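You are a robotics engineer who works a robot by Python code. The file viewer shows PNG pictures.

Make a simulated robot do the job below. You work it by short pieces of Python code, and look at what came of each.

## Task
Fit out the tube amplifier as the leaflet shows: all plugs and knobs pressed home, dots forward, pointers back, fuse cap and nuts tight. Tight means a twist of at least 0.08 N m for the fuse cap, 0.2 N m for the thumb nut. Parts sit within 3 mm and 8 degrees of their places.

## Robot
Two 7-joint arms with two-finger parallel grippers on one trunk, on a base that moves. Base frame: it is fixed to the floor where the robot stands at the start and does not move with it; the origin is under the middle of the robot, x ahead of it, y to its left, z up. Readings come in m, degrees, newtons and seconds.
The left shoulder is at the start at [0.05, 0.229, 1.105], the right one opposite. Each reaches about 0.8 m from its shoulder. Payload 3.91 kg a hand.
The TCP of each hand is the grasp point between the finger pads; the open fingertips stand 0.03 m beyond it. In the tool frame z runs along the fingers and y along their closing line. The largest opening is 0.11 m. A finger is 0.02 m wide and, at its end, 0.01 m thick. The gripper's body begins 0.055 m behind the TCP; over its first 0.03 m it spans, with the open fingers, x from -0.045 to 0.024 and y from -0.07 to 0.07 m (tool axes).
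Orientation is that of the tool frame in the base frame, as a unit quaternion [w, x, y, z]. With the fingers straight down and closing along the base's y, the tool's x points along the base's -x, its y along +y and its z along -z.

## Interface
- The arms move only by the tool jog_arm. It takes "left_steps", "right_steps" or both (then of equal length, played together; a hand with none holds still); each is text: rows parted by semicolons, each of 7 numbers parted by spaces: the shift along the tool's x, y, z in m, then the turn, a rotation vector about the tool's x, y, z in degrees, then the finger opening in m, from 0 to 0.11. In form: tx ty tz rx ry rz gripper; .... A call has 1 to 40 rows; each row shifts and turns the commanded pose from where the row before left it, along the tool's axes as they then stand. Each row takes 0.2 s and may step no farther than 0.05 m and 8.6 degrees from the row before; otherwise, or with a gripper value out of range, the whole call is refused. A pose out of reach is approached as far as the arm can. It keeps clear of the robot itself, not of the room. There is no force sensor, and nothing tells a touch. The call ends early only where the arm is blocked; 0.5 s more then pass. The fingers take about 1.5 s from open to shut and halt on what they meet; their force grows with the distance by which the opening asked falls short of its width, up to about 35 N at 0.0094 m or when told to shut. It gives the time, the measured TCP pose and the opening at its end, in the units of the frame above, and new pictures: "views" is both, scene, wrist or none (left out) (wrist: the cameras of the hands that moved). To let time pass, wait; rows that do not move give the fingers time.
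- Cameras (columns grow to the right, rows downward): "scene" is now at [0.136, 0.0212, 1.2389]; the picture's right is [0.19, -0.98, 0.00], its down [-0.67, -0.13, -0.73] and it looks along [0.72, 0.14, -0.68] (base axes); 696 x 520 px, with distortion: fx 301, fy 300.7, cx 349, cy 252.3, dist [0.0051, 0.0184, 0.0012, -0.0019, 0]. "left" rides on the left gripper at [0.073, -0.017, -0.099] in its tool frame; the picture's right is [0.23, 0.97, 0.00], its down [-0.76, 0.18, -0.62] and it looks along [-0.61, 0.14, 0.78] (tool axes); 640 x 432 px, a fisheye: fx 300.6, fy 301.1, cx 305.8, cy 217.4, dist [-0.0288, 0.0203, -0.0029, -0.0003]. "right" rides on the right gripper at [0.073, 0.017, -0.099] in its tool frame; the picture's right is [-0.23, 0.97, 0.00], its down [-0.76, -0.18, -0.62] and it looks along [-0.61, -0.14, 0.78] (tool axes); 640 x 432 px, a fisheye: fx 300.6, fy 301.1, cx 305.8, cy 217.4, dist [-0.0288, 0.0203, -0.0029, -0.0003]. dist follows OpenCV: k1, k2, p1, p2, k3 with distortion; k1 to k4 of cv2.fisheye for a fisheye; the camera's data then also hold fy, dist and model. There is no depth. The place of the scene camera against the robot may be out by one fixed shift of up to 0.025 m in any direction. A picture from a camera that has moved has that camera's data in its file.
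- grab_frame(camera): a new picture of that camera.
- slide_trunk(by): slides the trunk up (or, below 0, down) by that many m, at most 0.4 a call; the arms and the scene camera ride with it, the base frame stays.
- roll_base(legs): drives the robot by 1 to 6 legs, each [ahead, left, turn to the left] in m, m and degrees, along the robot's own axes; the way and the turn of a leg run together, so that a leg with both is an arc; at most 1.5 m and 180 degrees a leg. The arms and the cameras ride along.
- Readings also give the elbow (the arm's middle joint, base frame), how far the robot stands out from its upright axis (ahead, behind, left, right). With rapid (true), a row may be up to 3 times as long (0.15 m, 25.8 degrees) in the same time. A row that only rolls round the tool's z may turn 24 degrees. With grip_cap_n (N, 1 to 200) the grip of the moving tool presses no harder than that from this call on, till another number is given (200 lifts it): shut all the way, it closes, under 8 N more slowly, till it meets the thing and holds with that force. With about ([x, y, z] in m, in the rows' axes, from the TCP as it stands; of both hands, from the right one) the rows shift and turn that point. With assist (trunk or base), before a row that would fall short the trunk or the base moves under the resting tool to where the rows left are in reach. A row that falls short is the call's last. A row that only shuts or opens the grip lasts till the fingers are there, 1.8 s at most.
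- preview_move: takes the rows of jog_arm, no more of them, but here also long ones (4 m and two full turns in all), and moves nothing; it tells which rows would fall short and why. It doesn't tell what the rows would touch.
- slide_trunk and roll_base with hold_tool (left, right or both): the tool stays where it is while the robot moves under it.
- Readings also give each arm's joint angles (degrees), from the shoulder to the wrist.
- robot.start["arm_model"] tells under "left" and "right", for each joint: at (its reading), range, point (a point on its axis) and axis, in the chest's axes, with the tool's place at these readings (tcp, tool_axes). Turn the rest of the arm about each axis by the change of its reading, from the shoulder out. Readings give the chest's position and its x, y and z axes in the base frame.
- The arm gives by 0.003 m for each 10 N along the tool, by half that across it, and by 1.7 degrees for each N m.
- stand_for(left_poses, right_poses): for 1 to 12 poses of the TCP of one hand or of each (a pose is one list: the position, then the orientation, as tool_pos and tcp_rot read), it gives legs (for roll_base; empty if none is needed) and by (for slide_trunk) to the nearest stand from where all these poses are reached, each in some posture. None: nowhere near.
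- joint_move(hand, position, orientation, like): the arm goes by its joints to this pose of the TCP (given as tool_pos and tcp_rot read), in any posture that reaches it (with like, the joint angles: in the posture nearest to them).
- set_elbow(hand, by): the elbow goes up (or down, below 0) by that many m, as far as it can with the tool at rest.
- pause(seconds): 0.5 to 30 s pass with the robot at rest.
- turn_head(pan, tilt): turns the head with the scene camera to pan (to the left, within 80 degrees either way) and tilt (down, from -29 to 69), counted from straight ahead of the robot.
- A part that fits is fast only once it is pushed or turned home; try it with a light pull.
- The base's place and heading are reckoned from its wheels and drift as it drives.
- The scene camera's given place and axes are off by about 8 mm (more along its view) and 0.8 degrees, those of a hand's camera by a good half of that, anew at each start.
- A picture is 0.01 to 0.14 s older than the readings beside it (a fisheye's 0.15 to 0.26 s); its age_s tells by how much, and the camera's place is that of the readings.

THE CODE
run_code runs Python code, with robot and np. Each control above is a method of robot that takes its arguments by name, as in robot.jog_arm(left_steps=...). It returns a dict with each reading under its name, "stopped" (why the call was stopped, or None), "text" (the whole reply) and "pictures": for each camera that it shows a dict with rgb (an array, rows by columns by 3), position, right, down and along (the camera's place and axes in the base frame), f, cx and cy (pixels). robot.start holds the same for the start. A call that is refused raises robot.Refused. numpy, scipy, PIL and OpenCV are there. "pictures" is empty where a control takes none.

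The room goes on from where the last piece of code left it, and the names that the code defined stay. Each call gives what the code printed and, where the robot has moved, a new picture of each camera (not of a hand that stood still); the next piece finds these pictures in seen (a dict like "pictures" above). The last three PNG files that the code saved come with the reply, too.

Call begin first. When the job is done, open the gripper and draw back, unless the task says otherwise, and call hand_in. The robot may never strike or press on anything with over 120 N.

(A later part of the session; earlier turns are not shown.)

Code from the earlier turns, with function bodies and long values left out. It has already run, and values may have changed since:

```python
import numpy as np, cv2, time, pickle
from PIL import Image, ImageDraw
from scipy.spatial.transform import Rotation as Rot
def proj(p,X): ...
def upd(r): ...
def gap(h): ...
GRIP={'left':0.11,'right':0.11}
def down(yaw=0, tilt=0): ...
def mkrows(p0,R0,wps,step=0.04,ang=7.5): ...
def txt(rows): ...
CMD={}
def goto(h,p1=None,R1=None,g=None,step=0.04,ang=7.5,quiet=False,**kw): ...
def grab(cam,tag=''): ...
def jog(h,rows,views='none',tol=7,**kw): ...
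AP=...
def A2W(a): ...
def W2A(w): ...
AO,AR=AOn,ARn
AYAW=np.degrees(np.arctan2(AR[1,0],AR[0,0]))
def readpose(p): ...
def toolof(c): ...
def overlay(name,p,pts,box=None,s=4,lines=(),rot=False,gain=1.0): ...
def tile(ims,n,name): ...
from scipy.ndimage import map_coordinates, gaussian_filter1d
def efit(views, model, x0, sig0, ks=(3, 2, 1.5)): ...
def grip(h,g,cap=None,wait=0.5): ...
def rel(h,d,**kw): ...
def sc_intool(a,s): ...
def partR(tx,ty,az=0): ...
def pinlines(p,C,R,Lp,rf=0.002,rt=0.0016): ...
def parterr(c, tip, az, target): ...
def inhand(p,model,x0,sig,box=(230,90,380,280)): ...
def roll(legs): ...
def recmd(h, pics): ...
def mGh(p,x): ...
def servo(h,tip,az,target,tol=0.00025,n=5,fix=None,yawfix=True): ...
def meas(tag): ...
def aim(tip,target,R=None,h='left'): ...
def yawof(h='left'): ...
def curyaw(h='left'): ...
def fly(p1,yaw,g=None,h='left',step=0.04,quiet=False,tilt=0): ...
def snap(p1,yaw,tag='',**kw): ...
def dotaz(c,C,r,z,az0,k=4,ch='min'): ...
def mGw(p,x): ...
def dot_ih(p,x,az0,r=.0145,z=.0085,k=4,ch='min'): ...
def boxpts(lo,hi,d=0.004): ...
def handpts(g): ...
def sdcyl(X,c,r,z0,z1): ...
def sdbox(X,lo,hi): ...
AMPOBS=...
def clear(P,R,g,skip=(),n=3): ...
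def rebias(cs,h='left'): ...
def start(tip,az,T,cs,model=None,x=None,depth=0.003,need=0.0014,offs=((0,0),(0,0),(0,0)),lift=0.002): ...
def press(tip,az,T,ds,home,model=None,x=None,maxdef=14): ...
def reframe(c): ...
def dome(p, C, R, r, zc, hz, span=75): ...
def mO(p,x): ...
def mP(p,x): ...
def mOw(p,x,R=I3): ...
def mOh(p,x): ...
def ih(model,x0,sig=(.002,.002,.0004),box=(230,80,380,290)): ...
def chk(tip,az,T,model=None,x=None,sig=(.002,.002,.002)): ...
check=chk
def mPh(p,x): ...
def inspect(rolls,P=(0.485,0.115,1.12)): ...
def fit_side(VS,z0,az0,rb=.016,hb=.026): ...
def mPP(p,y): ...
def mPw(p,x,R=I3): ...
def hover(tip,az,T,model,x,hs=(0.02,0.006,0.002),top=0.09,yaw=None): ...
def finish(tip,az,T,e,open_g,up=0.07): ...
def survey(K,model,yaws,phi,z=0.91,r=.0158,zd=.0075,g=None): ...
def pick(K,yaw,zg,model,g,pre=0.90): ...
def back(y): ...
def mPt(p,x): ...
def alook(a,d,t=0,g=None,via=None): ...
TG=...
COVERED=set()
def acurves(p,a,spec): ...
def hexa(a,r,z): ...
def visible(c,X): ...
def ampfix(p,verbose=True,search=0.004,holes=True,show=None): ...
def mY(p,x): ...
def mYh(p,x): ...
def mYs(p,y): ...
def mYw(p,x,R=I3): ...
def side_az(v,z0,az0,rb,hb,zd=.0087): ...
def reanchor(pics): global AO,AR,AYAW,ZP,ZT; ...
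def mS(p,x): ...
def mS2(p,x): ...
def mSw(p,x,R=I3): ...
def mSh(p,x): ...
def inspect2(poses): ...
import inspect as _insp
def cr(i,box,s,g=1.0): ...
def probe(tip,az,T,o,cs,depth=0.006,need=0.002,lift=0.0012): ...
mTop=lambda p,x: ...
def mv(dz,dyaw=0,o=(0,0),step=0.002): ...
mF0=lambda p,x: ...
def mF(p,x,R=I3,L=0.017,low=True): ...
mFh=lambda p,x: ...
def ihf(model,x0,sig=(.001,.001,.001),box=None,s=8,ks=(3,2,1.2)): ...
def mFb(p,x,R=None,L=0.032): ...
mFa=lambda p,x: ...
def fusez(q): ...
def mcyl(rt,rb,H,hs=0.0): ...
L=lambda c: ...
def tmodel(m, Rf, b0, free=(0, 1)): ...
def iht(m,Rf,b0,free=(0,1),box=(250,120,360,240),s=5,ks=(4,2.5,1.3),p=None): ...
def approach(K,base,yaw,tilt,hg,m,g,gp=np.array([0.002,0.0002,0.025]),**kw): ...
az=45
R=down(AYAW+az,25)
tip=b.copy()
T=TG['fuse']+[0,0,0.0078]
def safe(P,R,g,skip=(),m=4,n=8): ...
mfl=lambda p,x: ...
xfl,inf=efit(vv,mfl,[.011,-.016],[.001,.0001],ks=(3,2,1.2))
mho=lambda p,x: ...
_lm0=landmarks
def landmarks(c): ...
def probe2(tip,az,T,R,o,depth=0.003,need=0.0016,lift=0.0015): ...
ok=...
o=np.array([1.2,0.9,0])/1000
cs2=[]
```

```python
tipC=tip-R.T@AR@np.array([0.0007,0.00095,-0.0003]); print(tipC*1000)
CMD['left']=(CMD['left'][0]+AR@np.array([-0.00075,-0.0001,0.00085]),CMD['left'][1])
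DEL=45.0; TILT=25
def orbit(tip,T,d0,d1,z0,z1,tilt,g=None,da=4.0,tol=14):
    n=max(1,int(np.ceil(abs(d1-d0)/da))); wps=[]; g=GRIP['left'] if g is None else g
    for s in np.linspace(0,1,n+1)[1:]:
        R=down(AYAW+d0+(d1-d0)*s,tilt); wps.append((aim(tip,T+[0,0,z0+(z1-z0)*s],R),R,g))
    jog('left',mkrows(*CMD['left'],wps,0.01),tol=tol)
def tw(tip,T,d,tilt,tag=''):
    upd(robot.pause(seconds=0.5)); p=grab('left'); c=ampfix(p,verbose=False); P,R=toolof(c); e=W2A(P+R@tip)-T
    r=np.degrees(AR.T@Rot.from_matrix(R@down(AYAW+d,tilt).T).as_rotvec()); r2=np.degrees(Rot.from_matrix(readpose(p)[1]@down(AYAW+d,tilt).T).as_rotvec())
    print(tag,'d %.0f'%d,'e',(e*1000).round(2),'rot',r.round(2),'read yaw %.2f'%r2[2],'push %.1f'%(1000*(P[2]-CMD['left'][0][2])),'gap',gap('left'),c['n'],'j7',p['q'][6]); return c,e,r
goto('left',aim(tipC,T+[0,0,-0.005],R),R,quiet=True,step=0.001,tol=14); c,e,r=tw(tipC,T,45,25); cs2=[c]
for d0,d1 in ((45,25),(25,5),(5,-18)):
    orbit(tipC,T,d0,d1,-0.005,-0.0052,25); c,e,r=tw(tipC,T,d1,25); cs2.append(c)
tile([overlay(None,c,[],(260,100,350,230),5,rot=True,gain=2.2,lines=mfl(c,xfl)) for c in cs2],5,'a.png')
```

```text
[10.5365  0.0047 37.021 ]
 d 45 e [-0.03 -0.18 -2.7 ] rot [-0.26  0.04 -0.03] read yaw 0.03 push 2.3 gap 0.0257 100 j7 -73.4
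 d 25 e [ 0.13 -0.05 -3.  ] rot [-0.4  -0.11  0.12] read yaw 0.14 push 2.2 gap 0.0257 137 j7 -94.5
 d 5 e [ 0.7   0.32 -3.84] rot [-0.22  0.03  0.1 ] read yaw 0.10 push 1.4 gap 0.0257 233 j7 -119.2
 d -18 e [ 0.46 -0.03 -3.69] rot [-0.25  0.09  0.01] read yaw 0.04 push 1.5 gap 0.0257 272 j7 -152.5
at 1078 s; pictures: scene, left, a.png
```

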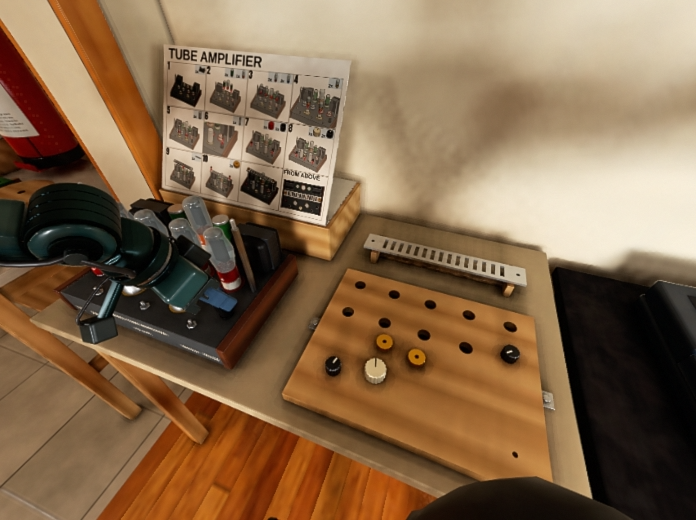

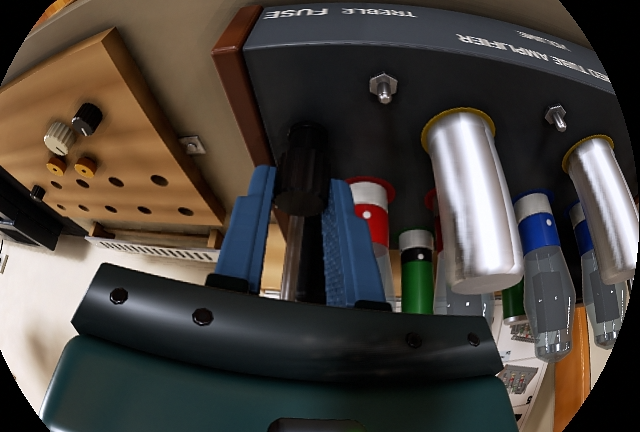

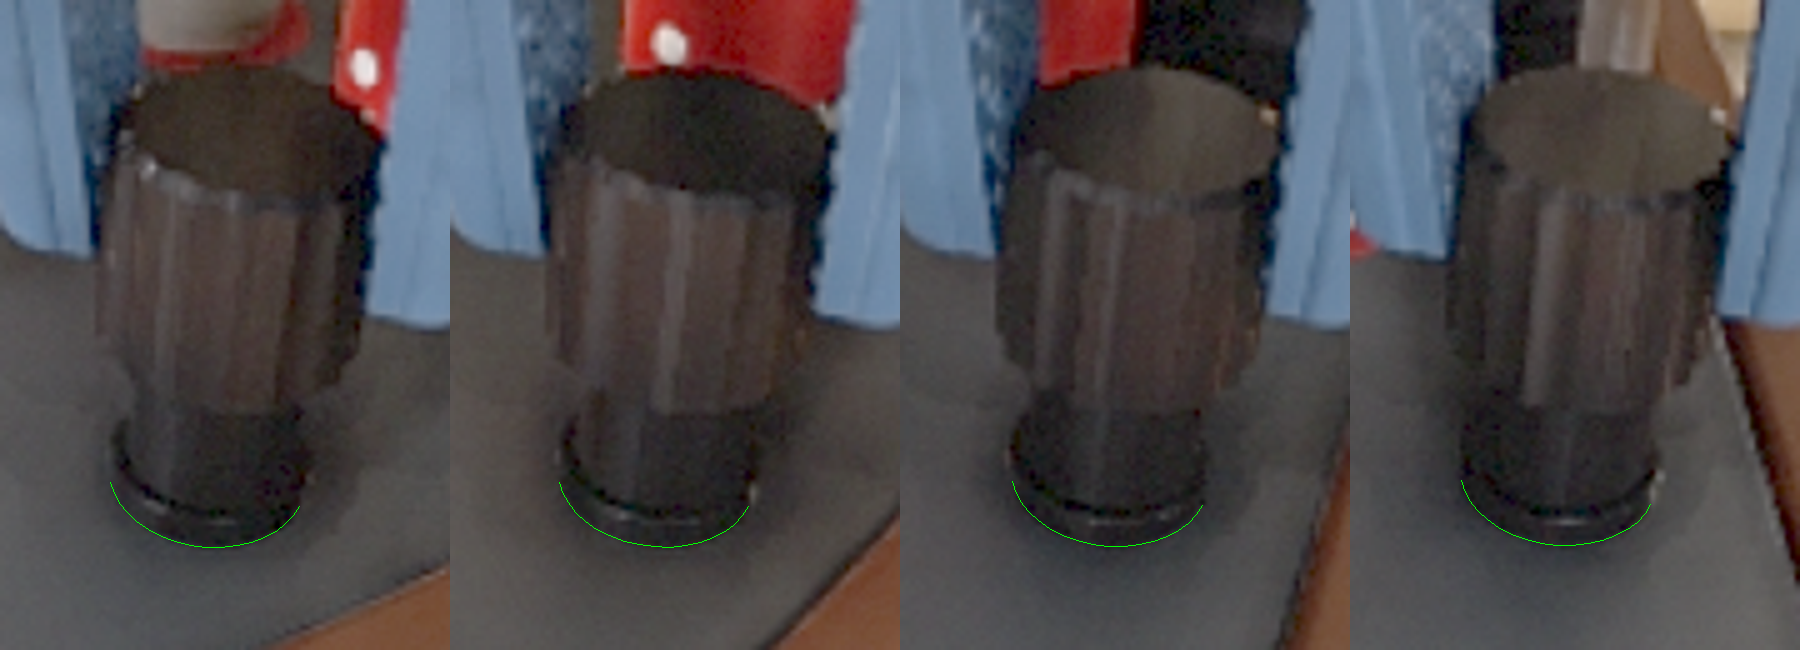

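```python
def capz(c,z0):
    m=lambda p,x:acurves(p,TG['fuse']+[0,0,x[0]],[('c',.0125,.0238,110,250),('c',.0125,.0238,-50,50),('c',.0132,0,-40,40)])
    return efit([c],m,[z0],[.002],ks=(3,2,1.2))[0][0]
ZC=capz(c,0.0042); print('cap base z',ZC*1000, [round(capz(q,.0045)*1000,2) for q in cs2])
def stroke(dA=48,dB=-18,cap=20,push=0.0015,parts=3,cur=-18):
    global ZC
    z=ZC-0.0078
    orbit(tipC,T,cur,cur,z,z,25)
    grip('left',0.036,wait=0.9); c,e,r=tw(tipC,T,cur,25,'open'); ZC=capz(c,ZC); print('   CAP BASE z %.2f'%(ZC*1000)); z=ZC-0.0078; out=[c]
    orbit(tipC,T,cur,dA,z,z,25,da=6); c,e,r=tw(tipC,T,dA,25,'free')
    grip('left',0.0,cap=cap,wait=1.1); c,e,r=tw(tipC,T,dA,25,'shut'); out.append(c)
    ds=np.linspace(dA,dB,parts+1)
    for i in range(parts):
        orbit(tipC,T,ds[i],ds[i+1],z-push*(i>0),z-push,25); c,e,r=tw(tipC,T,ds[i+1],25); out.append(c)
    return out
out=stroke(); out+=stroke()
tile([overlay(None,c,[],(260,100,350,230),4,rot=True,gain=2.2) for c in out],5,'a.png')
```

```text
cap base z 4.524961016855639 [np.float64(5.16), np.float64(4.86), np.float64(4.53), np.float64(4.67)]
gap 0.0355
open d -18 e [ 0.83 -1.08 -3.68] rot [-0.23  0.08  0.03] read yaw 0.01 push -0.4 gap 0.0355 273 j7 -152.3
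   CAP BASE z 4.47
free d 48 e [-0.66 -0.59 -2.37] rot [-0.09 -0.12  0.06] read yaw 0.02 push 1.0 gap 0.0355 100 j7 -69.4
gap 0.026
shut d 48 e [-0.69 -1.2  -1.98] rot [-0.34  0.18 -0.04] read yaw -0.03 push 1.4 gap 0.026 93 j7 -69.8
 d 26 e [-0.83 -0.52 -2.42] rot [-0.19  0.14 -0.19] read yaw -0.16 push 2.4 gap 0.026 136 j7 -93.4
 d 4 e [-0.41  0.09 -2.99] rot [-0.3  -0.22  0.08] read yaw 0.04 push 1.8 gap 0.026 234 j7 -120.5
 d -18 e [-0.52  0.22 -3.05] rot [-0.08 -0.01 -0.12] read yaw -0.13 push 1.8 gap 0.026 280 j7 -152.5
gap 0.0359
open d -18 e [-0.42 -0.3  -3.08] rot [-0.09 -0.02 -0.15] read yaw -0.14 push 0.2 gap 0.0359 280 j7 -152.4
   CAP BASE z 4.24
free d 48 e [-0.96 -0.19 -2.22] rot [-0.24  0.31  0.07] read yaw 0.05 push 1.4 gap 0.0359 95 j7 -69.9
gap 0.0262
shut d 48 e [-0.56 -0.68 -2.31] rot [-0.24  0.23  0.08] read yaw 0.04 push 1.3 gap 0.0262 95 j7 -69.9
 d 26 e [-0.6  -0.22 -2.65] rot [-0.13  0.23 -0.28] read yaw -0.29 push 2.4 gap 0.0262 137 j7 -93.6
 d 4 e [-0.33  0.13 -3.15] rot [-0.33  0.03  0.16] read yaw 0.10 push 1.9 gap 0.0262 233 j7 -120.4
 d -18 e [-0.4   0.07 -3.15] rot [-0.37  0.01  0.31] read yaw 0.27 push 1.9 gap 0.0262 278 j7 -152.2
at 1106 s; pictures: scene, a.png
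```

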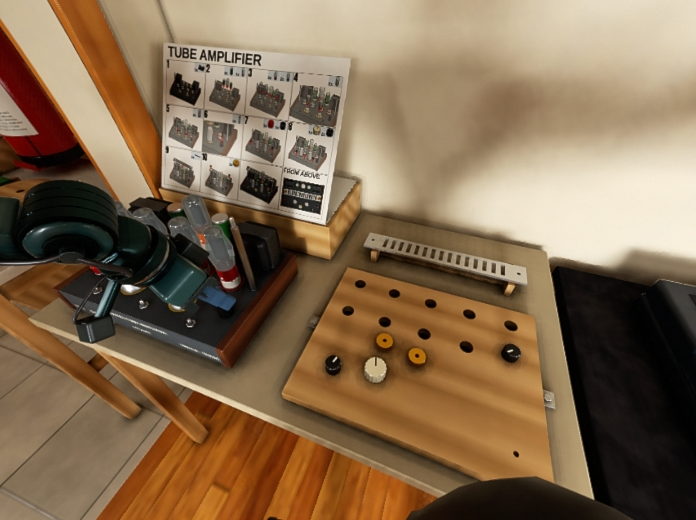

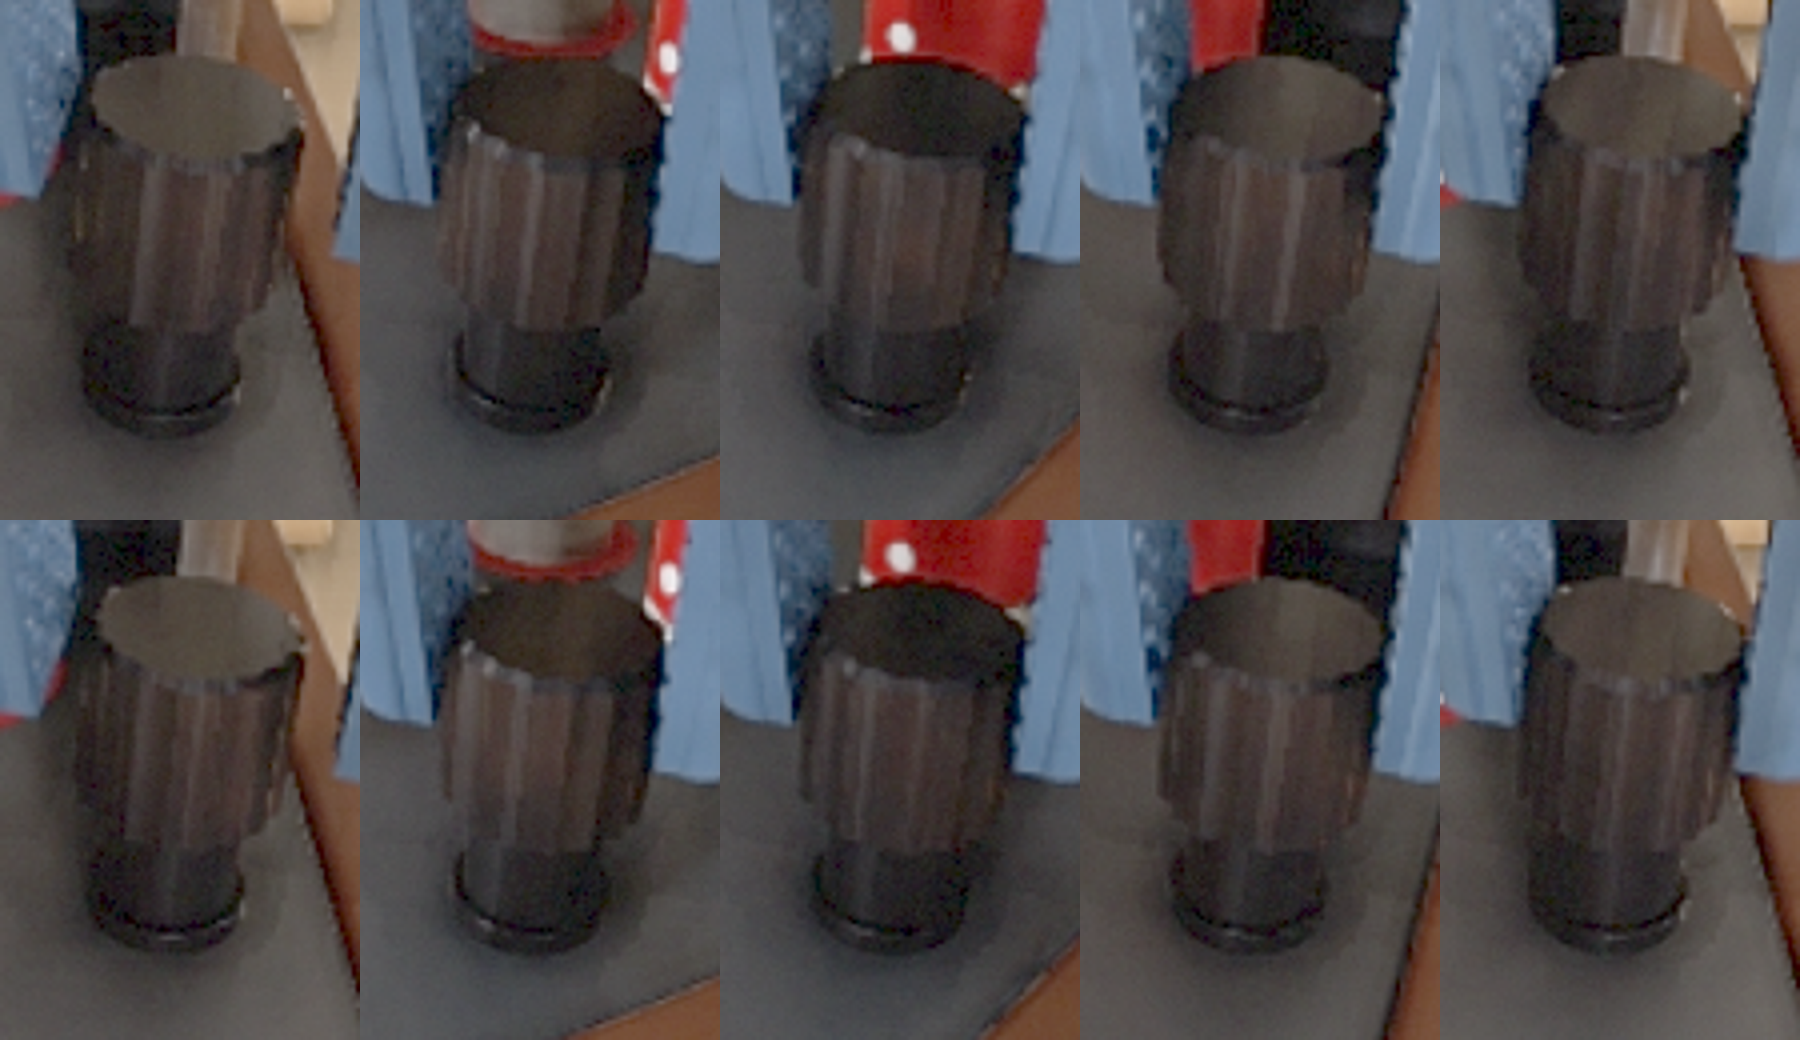

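```python
def flutes(c,zb=None,r=.0132,C=None,zs=(0.003,0.019)):
    C=A2W(TG['fuse']+[0,0,ZC if zb is None else zb]) if C is None else C
    d=AR.T@(c['position']-C); a0=np.degrees(np.arctan2(d[1],d[0]))
    a=np.arange(-60,60.1,0.5); A,Z=np.meshgrid(np.radians(a0+a),np.linspace(*zs,40))
    X=C+np.stack([r*np.cos(A),r*np.sin(A),Z],-1).reshape(-1,3)@AR.T; uv=proj(c,X)
    g=map_coordinates(np.sqrt(c['rgb'].astype(float).mean(2)),[uv[:,1],uv[:,0]],order=1).reshape(A.shape).mean(0)
    return a,a0,g
def phase(c,N,**kw):
    a,a0,g=flutes(c,**kw); h=(g-gaussian_filter1d(g,16))*np.hanning(len(a)); z=(h*np.exp(1j*N*np.radians(a))).sum()
    return np.degrees(np.angle(z))/N,a0,abs(z)
for c in out:
    print([round(phase(c,N)[2]) for N in (10,12,14,16,18,20,24,28,32,36)], ' '.join('%.1f'%phase(c,N)[0] for N in (14,16,18)),'%.1f'%phase(c,16)[1])
rows=[]
for c in out:
    a,a0,g=flutes(c); h=g-gaussian_filter1d(g,20); rows.append(np.tile(np.clip(128+h*200,0,255)[None],(14,1)))
Image.fromarray(np.vstack(rows).astype(np.uint8)).resize((964,560),Image.NEAREST).save('a.png')
```

```text
[15, 21, 19, 10, 6, 9, 9, 4, 3, 4] -12.5 10.5 5.4 169.7
[11, 7, 7, 18, 20, 14, 4, 8, 9, 9] -9.8 -9.3 -7.9 -124.6
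[11, 10, 13, 12, 5, 6, 3, 5, 5, 3] 12.1 9.4 9.8 -146.9
[14, 20, 19, 12, 6, 7, 9, 9, 3, 4] 10.9 10.3 -8.3 -168.9
[11, 18, 19, 12, 6, 5, 6, 5, 2, 7] 6.9 5.3 1.9 169.1
[9, 17, 18, 12, 6, 5, 6, 5, 2, 7] 6.3 4.8 1.9 169.4
[12, 7, 5, 14, 16, 12, 2, 4, 7, 5] 5.1 4.7 4.9 -124.5
[8, 8, 11, 11, 6, 2, 3, 7, 6, 2] 3.3 1.7 1.8 -147.0
[15, 19, 16, 8, 4, 8, 8, 4, 4, 3] 1.5 1.5 6.0 -168.8
[11, 17, 16, 10, 4, 4, 1, 6, 3, 3] -1.4 -1.3 -3.7 169.4
at 1106 s; pictures: a.png
```

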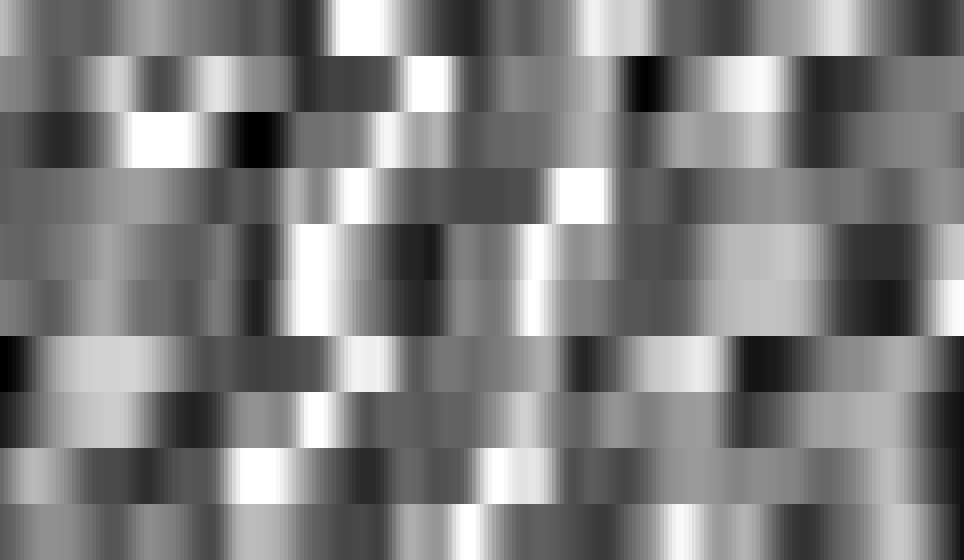

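```python
def fshift(c0,c1,**kw):
    a,a0,g0=flutes(c0,**kw); a,a1,g1=flutes(c1,**kw); w=np.hanning(len(a))**0.5
    h0=(g0-gaussian_filter1d(g0,24)); h1=(g1-gaussian_filter1d(g1,24)); ss=np.arange(-20,10,0.25)
    cc=[np.sum(w*h0*np.interp(a+s,a,h1))/np.sqrt(np.sum(w*h0**2)*np.sum(w*np.interp(a+s,a,h1)**2)) for s in ss]; j=int(np.argmax(cc))
    return round(float(ss[j]+((a1-a0+180)%360-180)),1),round(float(cc[j]),2)
print(fshift(out[0],out[4]),fshift(out[5],out[9]))
ALL=[]
for i in range(3):
    o_=stroke(dA=52,parts=2); ALL+=o_; s_=fshift(o_[0],o_[-1]); print('   FLUTE SHIFT',s_)
    if abs(s_[0]+10)>3.5: break
tile([overlay(None,c,[],(260,100,350,230),4,rot=True,gain=2.2) for c in ALL[::4]+ALL[-1:]],5,'a.png')
```

```text
(-6.8, 0.93) (-7.4, 0.84)
gap 0.0364
open d -18 e [-1.15 -0.07 -2.4 ] rot [-0.2   0.24  0.28] read yaw 0.30 push 1.2 gap 0.0364 277 j7 -152.3
   CAP BASE z 4.21
free d 52 e [-2.34  1.04 -2.13] rot [-0.16 -0.18  0.08] read yaw 0.11 push 1.5 gap 0.0364 99 j7 -66.1
gap 0.0257
shut d 52 e [-0.37 -0.79 -1.84] rot [-0.19 -0.   -0.22] read yaw -0.31 push 1.8 gap 0.0257 100 j7 -66.4
 d 17 e [-0.34 -0.05 -2.42] rot [-0.43 -0.26 -0.  ] read yaw -0.06 push 2.7 gap 0.0257 166 j7 -104.0
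 d -18 e [-0.32  0.16 -2.64] rot [-0.35 -0.45  0.23] read yaw 0.18 push 2.4 gap 0.0257 275 j7 -152.0
   FLUTE SHIFT (-11.5, 0.77)
gap 0.0358
open d -18 e [-2.08 -0.61 -3.81] rot [-0.13  0.11  0.32] read yaw 0.34 push -0.2 gap 0.0358 271 j7 -151.8
   CAP BASE z 4.03
free d 52 e [-2.5   0.47 -2.9 ] rot [-0.16  0.12  0.08] read yaw 0.04 push 0.9 gap 0.0358 94 j7 -65.7
gap 0.026
shut d 52 e [-0.84 -1.14 -2.61] rot [-0.03  0.06 -0.08] read yaw -0.08 push 1.2 gap 0.026 100 j7 -65.5
 d 17 e [-0.91 -0.34 -3.26] rot [-0.21 -0.36  0.5 ] read yaw 0.50 push 2.0 gap 0.026 157 j7 -102.8
 d -18 e [-0.6   0.32 -3.89] rot [-0.25 -0.38  0.43] read yaw 0.43 push 1.3 gap 0.026 275 j7 -151.8
   FLUTE SHIFT (-12.2, 0.7)
gap 0.0358
open d -18 e [-1.37 -1.06 -3.75] rot [-0.06  0.14  0.51] read yaw 0.48 push 0.0 gap 0.0358 273 j7 -151.3
   CAP BASE z 3.80
free d 52 e [-2.88 -0.1  -3.73] rot [-0.18  0.06  0.3 ] read yaw 0.44 push 0.3 gap 0.0358 93 j7 -65.5
gap 0.0261
shut d 52 e [-1.06 -1.46 -3.81] rot [-0.25 -0.17 -0.06] read yaw 0.01 push 0.2 gap 0.0261 96 j7 -65.6
 d 17 e [-1.55 -0.47 -4.07] rot [-0.12 -0.19  0.53] read yaw 0.63 push 1.4 gap 0.0261 154 j7 -102.6
 d -18 e [-1.23  0.59 -4.79] rot [-0.21 -0.26  0.83] read yaw 0.90 push 0.7 gap 0.0257 270 j7 -150.9
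   FLUTE SHIFT (-10.7, 0.66)
at 1147 s; pictures: scene, a.png
```

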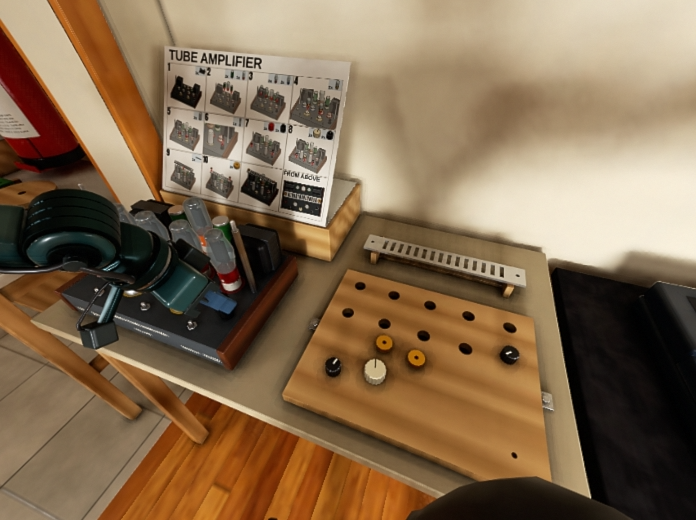

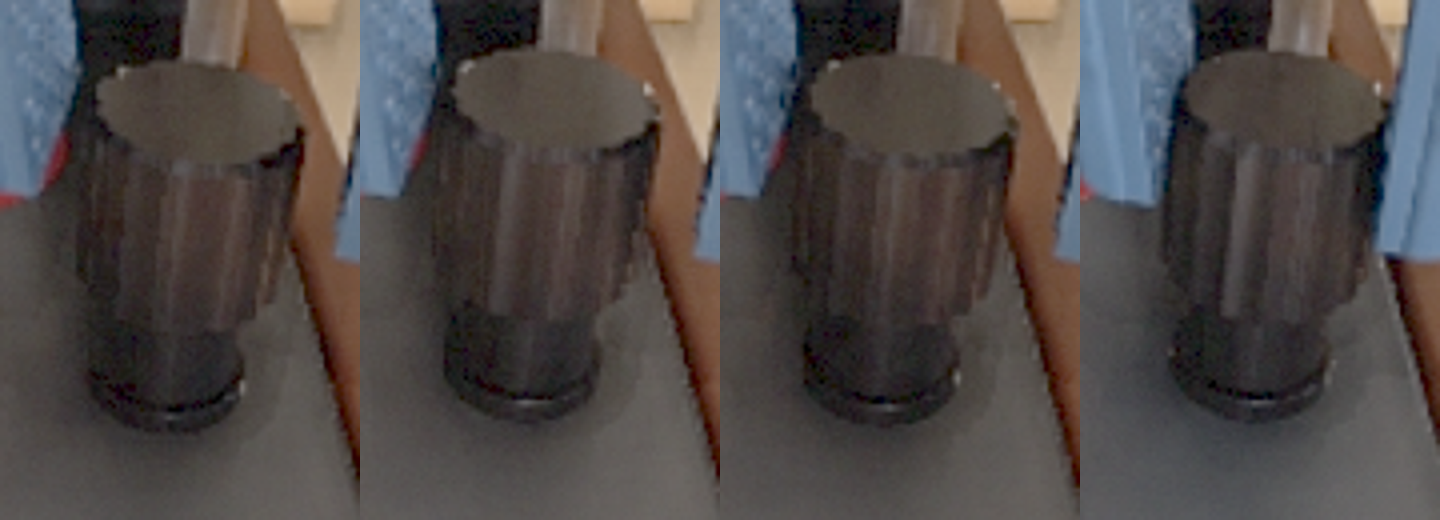

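```python
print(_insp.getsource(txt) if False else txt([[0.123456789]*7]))
def rebias6(c,h='left',k=1.0):
    P,R=toolof(c); d=(P-c['cp'])*k; G=Rot.from_rotvec(Rot.from_matrix(R@c['cR'].T).as_rotvec()*k).as_matrix()
    CMD[h]=(CMD[h][0]+d,G@CMD[h][1])
def stroke(dA=52,dB=-18,cap=20,push=0.0012,parts=2,cur=-18):
    global ZC
    z=ZC-0.0078
    orbit(tipC,T,cur,cur,z,z,25)
    grip('left',0.036,wait=0.9); c,e,r=tw(tipC,T,cur,25,'open'); ZC=capz(c,ZC); print('   CAP BASE z %.2f'%(ZC*1000)); z=ZC-0.0078; out=[c]
    orbit(tipC,T,cur,15,z,z,25,da=6); c,e,r=tw(tipC,T,15,25,'free'); rebias6(c,k=0.8)
    orbit(tipC,T,15,dA,z,z,25,da=6); c,e,r=tw(tipC,T,dA,25,'free')
    grip('left',0.0,cap=cap,wait=1.1); c,e,r=tw(tipC,T,dA,25,'shut'); out.append(c)
    ds=np.linspace(dA,dB,parts+1)
    for i in range(parts):
        orbit(tipC,T,ds[i],ds[i+1],z-push*(i>0),z-push,25); c,e,r=tw(tipC,T,ds[i+1],25); out.append(c)
    return out
ALL=[]
for i in range(3):
    o_=stroke(); ALL+=o_; s_=fshift(o_[0],o_[-1]); print('   FLUTE SHIFT',s_)
    if abs(s_[0]+10.5)>3.5: break
tile([overlay(None,c,[],(260,100,350,230),4,rot=True,gain=2.2) for c in ALL],4,'a.png')
```

```text
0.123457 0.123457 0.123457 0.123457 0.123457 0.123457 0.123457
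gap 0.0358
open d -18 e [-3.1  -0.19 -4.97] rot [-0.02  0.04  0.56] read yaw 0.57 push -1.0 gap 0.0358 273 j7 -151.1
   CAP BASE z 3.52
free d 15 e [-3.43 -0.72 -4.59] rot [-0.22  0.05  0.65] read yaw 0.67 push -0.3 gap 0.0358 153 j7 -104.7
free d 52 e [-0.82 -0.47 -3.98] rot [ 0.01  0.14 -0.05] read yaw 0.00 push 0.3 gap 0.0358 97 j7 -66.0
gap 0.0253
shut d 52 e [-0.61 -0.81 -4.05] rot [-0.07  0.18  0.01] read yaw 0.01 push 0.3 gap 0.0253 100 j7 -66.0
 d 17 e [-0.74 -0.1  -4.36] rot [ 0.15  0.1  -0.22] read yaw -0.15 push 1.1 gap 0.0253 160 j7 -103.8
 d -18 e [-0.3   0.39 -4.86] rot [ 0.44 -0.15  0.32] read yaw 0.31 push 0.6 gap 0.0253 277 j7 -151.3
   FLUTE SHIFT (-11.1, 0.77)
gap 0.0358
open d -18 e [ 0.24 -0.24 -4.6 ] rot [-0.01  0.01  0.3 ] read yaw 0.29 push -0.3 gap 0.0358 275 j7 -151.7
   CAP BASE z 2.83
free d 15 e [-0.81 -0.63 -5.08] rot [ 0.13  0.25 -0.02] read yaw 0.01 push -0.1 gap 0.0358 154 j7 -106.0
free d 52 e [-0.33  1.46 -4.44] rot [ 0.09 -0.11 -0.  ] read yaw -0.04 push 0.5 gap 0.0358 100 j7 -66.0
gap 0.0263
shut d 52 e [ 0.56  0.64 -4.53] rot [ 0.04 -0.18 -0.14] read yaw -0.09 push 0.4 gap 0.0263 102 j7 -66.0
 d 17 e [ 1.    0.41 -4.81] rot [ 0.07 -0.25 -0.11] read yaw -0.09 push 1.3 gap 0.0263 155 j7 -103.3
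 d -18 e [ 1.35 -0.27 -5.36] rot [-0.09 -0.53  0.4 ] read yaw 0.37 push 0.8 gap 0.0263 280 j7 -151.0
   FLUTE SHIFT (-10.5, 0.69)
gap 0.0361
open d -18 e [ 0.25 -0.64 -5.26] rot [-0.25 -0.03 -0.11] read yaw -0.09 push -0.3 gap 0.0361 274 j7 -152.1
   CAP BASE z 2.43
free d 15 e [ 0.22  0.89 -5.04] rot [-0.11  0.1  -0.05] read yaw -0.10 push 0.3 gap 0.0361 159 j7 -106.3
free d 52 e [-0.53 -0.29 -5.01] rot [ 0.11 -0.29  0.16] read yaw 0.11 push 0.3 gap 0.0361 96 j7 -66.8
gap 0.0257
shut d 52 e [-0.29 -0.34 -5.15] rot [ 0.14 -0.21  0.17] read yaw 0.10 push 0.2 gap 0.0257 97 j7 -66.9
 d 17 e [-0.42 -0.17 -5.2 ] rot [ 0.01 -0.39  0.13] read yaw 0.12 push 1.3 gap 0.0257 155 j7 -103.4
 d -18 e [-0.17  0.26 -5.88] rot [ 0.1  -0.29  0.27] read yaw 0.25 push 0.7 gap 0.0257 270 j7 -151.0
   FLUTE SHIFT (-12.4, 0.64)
at 1190 s; pictures: scene, a.png
```

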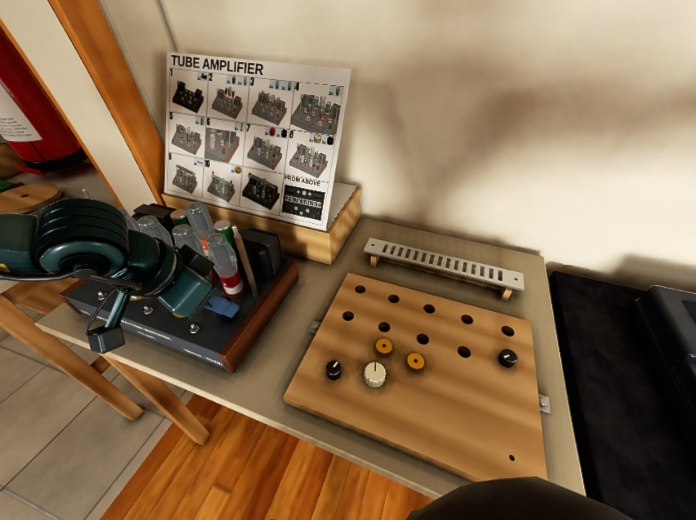

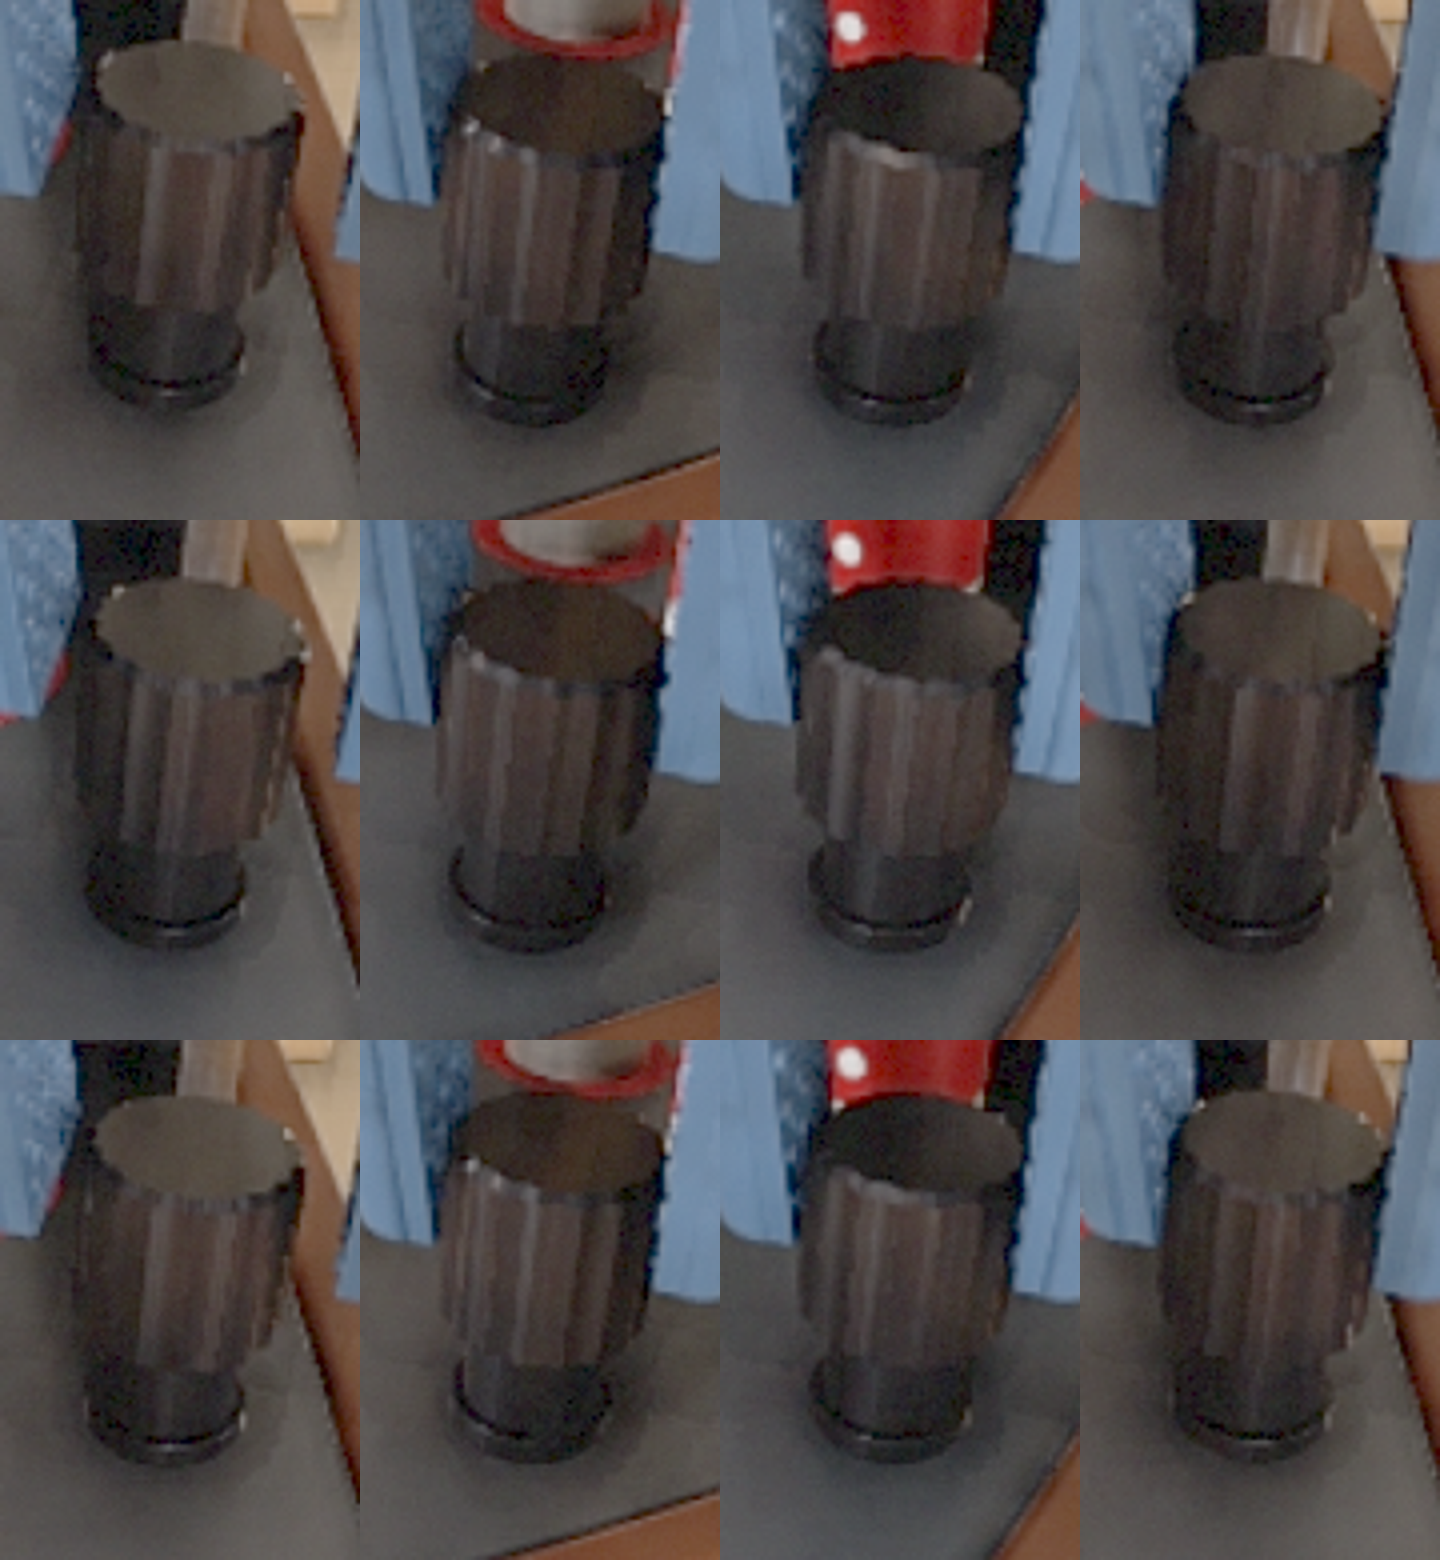

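```python
import io,contextlib
ALL=[]
def qstroke(**kw):
    buf=io.StringIO()
    try:
        with contextlib.redirect_stdout(buf): o_=stroke(**kw)
    except BaseException:
        print(buf.getvalue()); raise
    L=buf.getvalue().strip().split('\n'); print(L[2]); print(L[1]); print('\n'.join(L[-3:])); return o_
for i in range(6):
    o_=qstroke(); ALL+=o_; s_=fshift(o_[0],o_[-1]); print('   FLUTE SHIFT',s_)
    if abs(s_[0]+11)>3.5: break
tile([overlay(None,c,[],(260,100,350,230),4,rot=True,gain=2.2) for c in ALL[-8:]],4,'a.png')
```

```text
CAP BASE z 2.49
open d -18 e [-0.34 -2.01 -5.04] rot [ 0.2  -0.24  0.36] read yaw 0.35 push 0.3 gap 0.0359 278 j7 -150.6
shut d 52 e [-0.13 -0.19 -5.2 ] rot [ 0.01 -0.15 -0.03] read yaw 0.01 push 0.1 gap 0.0261 100 j7 -67.0
 d 17 e [-0.04  0.02 -5.53] rot [-0.06 -0.09  0.36] read yaw 0.42 push 1.0 gap 0.0261 154 j7 -103.3
 d -18 e [ 0.3   0.04 -6.04] rot [-0.13 -0.14  0.09] read yaw 0.11 push 0.5 gap 0.0261 271 j7 -151.7
   FLUTE SHIFT (-12.8, 0.7)
   CAP BASE z 1.91
open d -18 e [ 0.45 -0.93 -4.94] rot [-0.16 -0.1   0.03] read yaw 0.06 push 0.4 gap 0.0363 272 j7 -151.6
shut d 52 e [-0.3  -0.49 -5.67] rot [-0.02 -0.25 -0.06] read yaw 0.02 push 0.2 gap 0.0255 102 j7 -67.0
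 d 17 e [-0.49 -0.17 -5.78] rot [-0.1  -0.48  0.23] read yaw 0.31 push 1.3 gap 0.0255 153 j7 -103.4
 d -18 e [-0.1   0.18 -6.54] rot [ 0.02 -0.38  0.19] read yaw 0.15 push 0.5 gap 0.0255 269 j7 -151.4
   FLUTE SHIFT (-11.9, 0.73)
   CAP BASE z 2.00
open d -18 e [-1.07 -0.05 -5.51] rot [-0.   -0.38  0.18] read yaw 0.12 push 0.3 gap 0.0358 265 j7 -151.3
shut d 52 e [-0.39 -0.5  -5.34] rot [ 0.21 -0.07  0.22] read yaw 0.27 push 0.4 gap 0.0264 103 j7 -66.8
 d 17 e [-0.67 -0.28 -5.41] rot [ 0.02 -0.13  0.13] read yaw 0.11 push 1.6 gap 0.0264 153 j7 -103.4
 d -18 e [-0.24  0.29 -6.1 ] rot [ 0.01 -0.3   0.08] read yaw 0.04 push 0.9 gap 0.0264 272 j7 -151.3
   FLUTE SHIFT (-13.1, 0.68)
   CAP BASE z 1.33
open d -18 e [ 0.19 -0.71 -6.19] rot [ 0.08 -0.27  0.15] read yaw 0.15 push -0.4 gap 0.0363 271 j7 -151.0
shut d 52 e [-0.19  0.01 -5.63] rot [ 0.1   0.25 -0.28] read yaw -0.26 push 0.9 gap 0.0257 101 j7 -67.1
 d 17 e [ 0.01  0.13 -5.84] rot [ 0.05 -0.05 -0.34] read yaw -0.34 push 1.8 gap 0.0257 158 j7 -103.9
 d -18 e [ 0.24  0.12 -6.38] rot [ 0.1   0.03 -0.08] read yaw -0.08 push 1.3 gap 0.0257 267 j7 -151.6
   FLUTE SHIFT (-12.4, 0.75)
   CAP BASE z 1.11
open d -18 e [ 0.14  0.18 -6.34] rot [ 0.1   0.04 -0.05] read yaw -0.07 push 0.1 gap 0.0357 266 j7 -151.6
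shut d 52 e [ 0.36  0.38 -7.11] rot [-0.01  0.05  0.3 ] read yaw 0.27 push -0.4 gap 0.0257 99 j7 -66.2
 d 17 e [ 0.37  0.06 -7.04] rot [-0.2  -0.01  0.08] read yaw 0.08 push 0.9 gap 0.0257 151 j7 -103.5
 d -18 e [ 0.77 -0.14 -7.72] rot [-0.06  0.09  0.37] read yaw 0.32 push 0.2 gap 0.0257 269 j7 -151.3
   FLUTE SHIFT (-13.4, 0.68)
   CAP BASE z 0.79
open d -18 e [ 0.91 -0.52 -7.36] rot [-0.09  0.09  0.37] read yaw 0.31 push -0.7 gap 0.0357 269 j7 -151.3
shut d 52 e [-0.28 -0.21 -7.13] rot [ 0.2   0.26 -0.12] read yaw -0.06 push -0.1 gap 0.0259 97 j7 -67.3
 d 17 e [-0.37 -0.09 -7.35] rot [ 0.15  0.08 -0.07] read yaw -0.06 push 0.9 gap 0.0259 155 j7 -103.8
 d -18 e [-0.03  0.12 -7.87] rot [ 0.07 -0.04 -0.12] read yaw -0.12 push 0.3 gap 0.0259 269 j7 -151.7
   FLUTE SHIFT (-11.8, 0.67)
at 1278 s; pictures: scene, a.png
```

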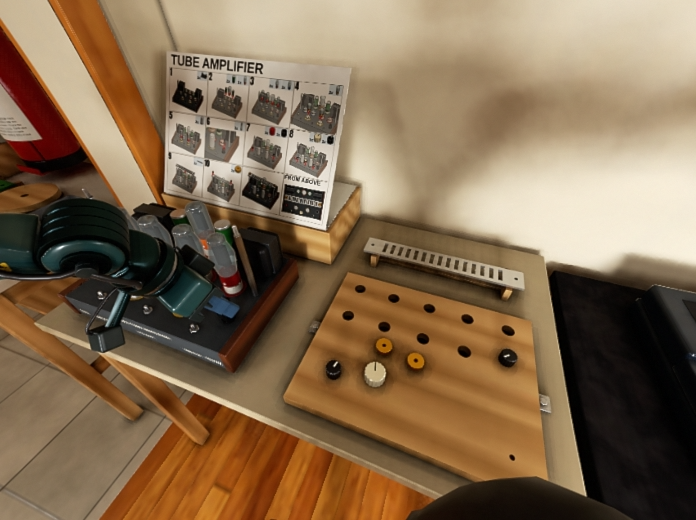

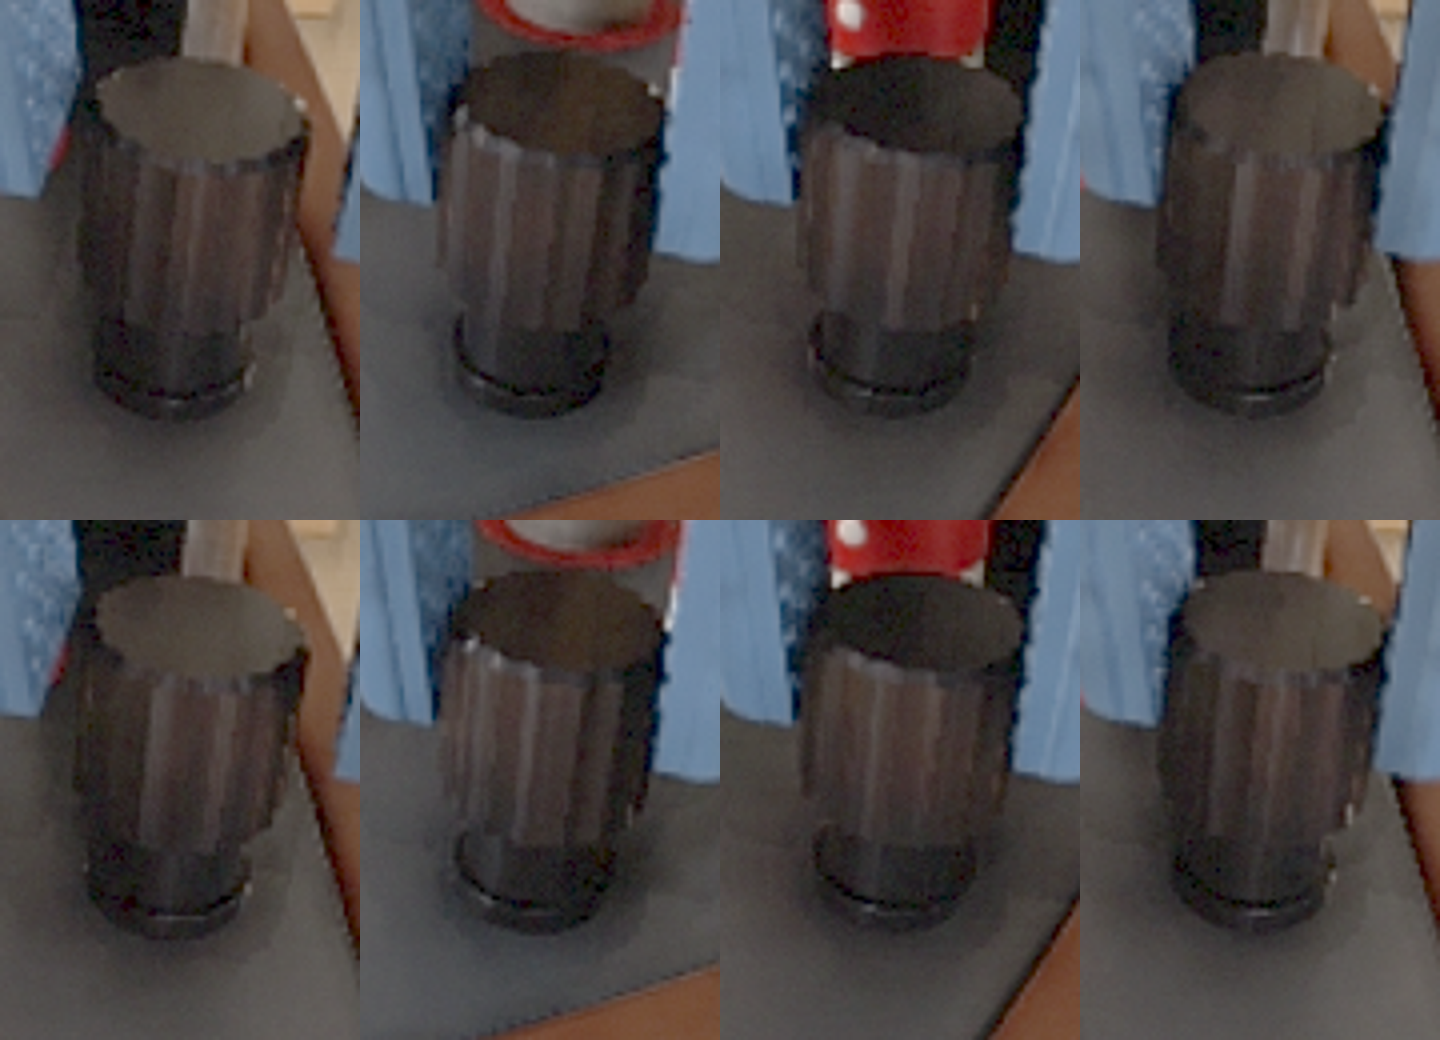

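```python
ALL=[]
for i in range(6):
    R_=down(AYAW-18,25); cl=clear(aim(tipC,T+[0,0,ZC-0.0078-0.0015],R_),R_,0.036,skip=['fuseh'],n=1); assert cl[0][0]>5,cl
    o_=qstroke(); ALL+=o_; s_=fshift(o_[0],o_[-1]); print('   FLUTE SHIFT',s_)
    if abs(s_[0]+12)>3: break
tile([overlay(None,c,[],(260,100,350,230),4,rot=True,gain=2.2) for c in ALL[-8:]],4,'a.png')
```

```text
CAP BASE z 0.58
open d -18 e [ 0.78 -1.76 -7.06] rot [ 0.16  0.03 -0.09] read yaw -0.12 push -0.0 gap 0.0358 270 j7 -151.4
shut d 52 e [-0.35 -0.38 -7.69] rot [ 0.21 -0.07  0.15] read yaw 0.18 push -0.5 gap 0.0259 98 j7 -66.3
 d 17 e [-0.58 -0.15 -7.66] rot [-0.1  -0.11  0.4 ] read yaw 0.39 push 0.7 gap 0.0259 151 j7 -103.1
 d -18 e [ 0.79 -0.   -8.4 ] rot [0.37 0.01 0.69] read yaw 0.68 push 0.0 gap 0.0261 271 j7 -150.1
   FLUTE SHIFT (-11.6, 0.7)
   CAP BASE z 0.20
open d -18 e [ 1.06 -0.87 -7.36] rot [0.27 0.07 0.38] read yaw 0.41 push -0.1 gap 0.0361 268 j7 -150.5
shut d 52 e [-0.06 -0.12 -7.9 ] rot [0.04 0.03 0.08] read yaw 0.11 push -0.3 gap 0.0256 96 j7 -66.6
 d 17 e [-1.28 -0.38 -8.07] rot [0.05 0.02 0.44] read yaw 0.49 push 0.7 gap 0.0257 148 j7 -102.9
 d -18 e [ 0.18  0.18 -8.79] rot [ 0.33 -0.09  0.49] read yaw 0.45 push 0.0 gap 0.0262 271 j7 -150.3
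   FLUTE SHIFT (-0.2, 0.98)
at 1308 s; pictures: scene, a.png
```

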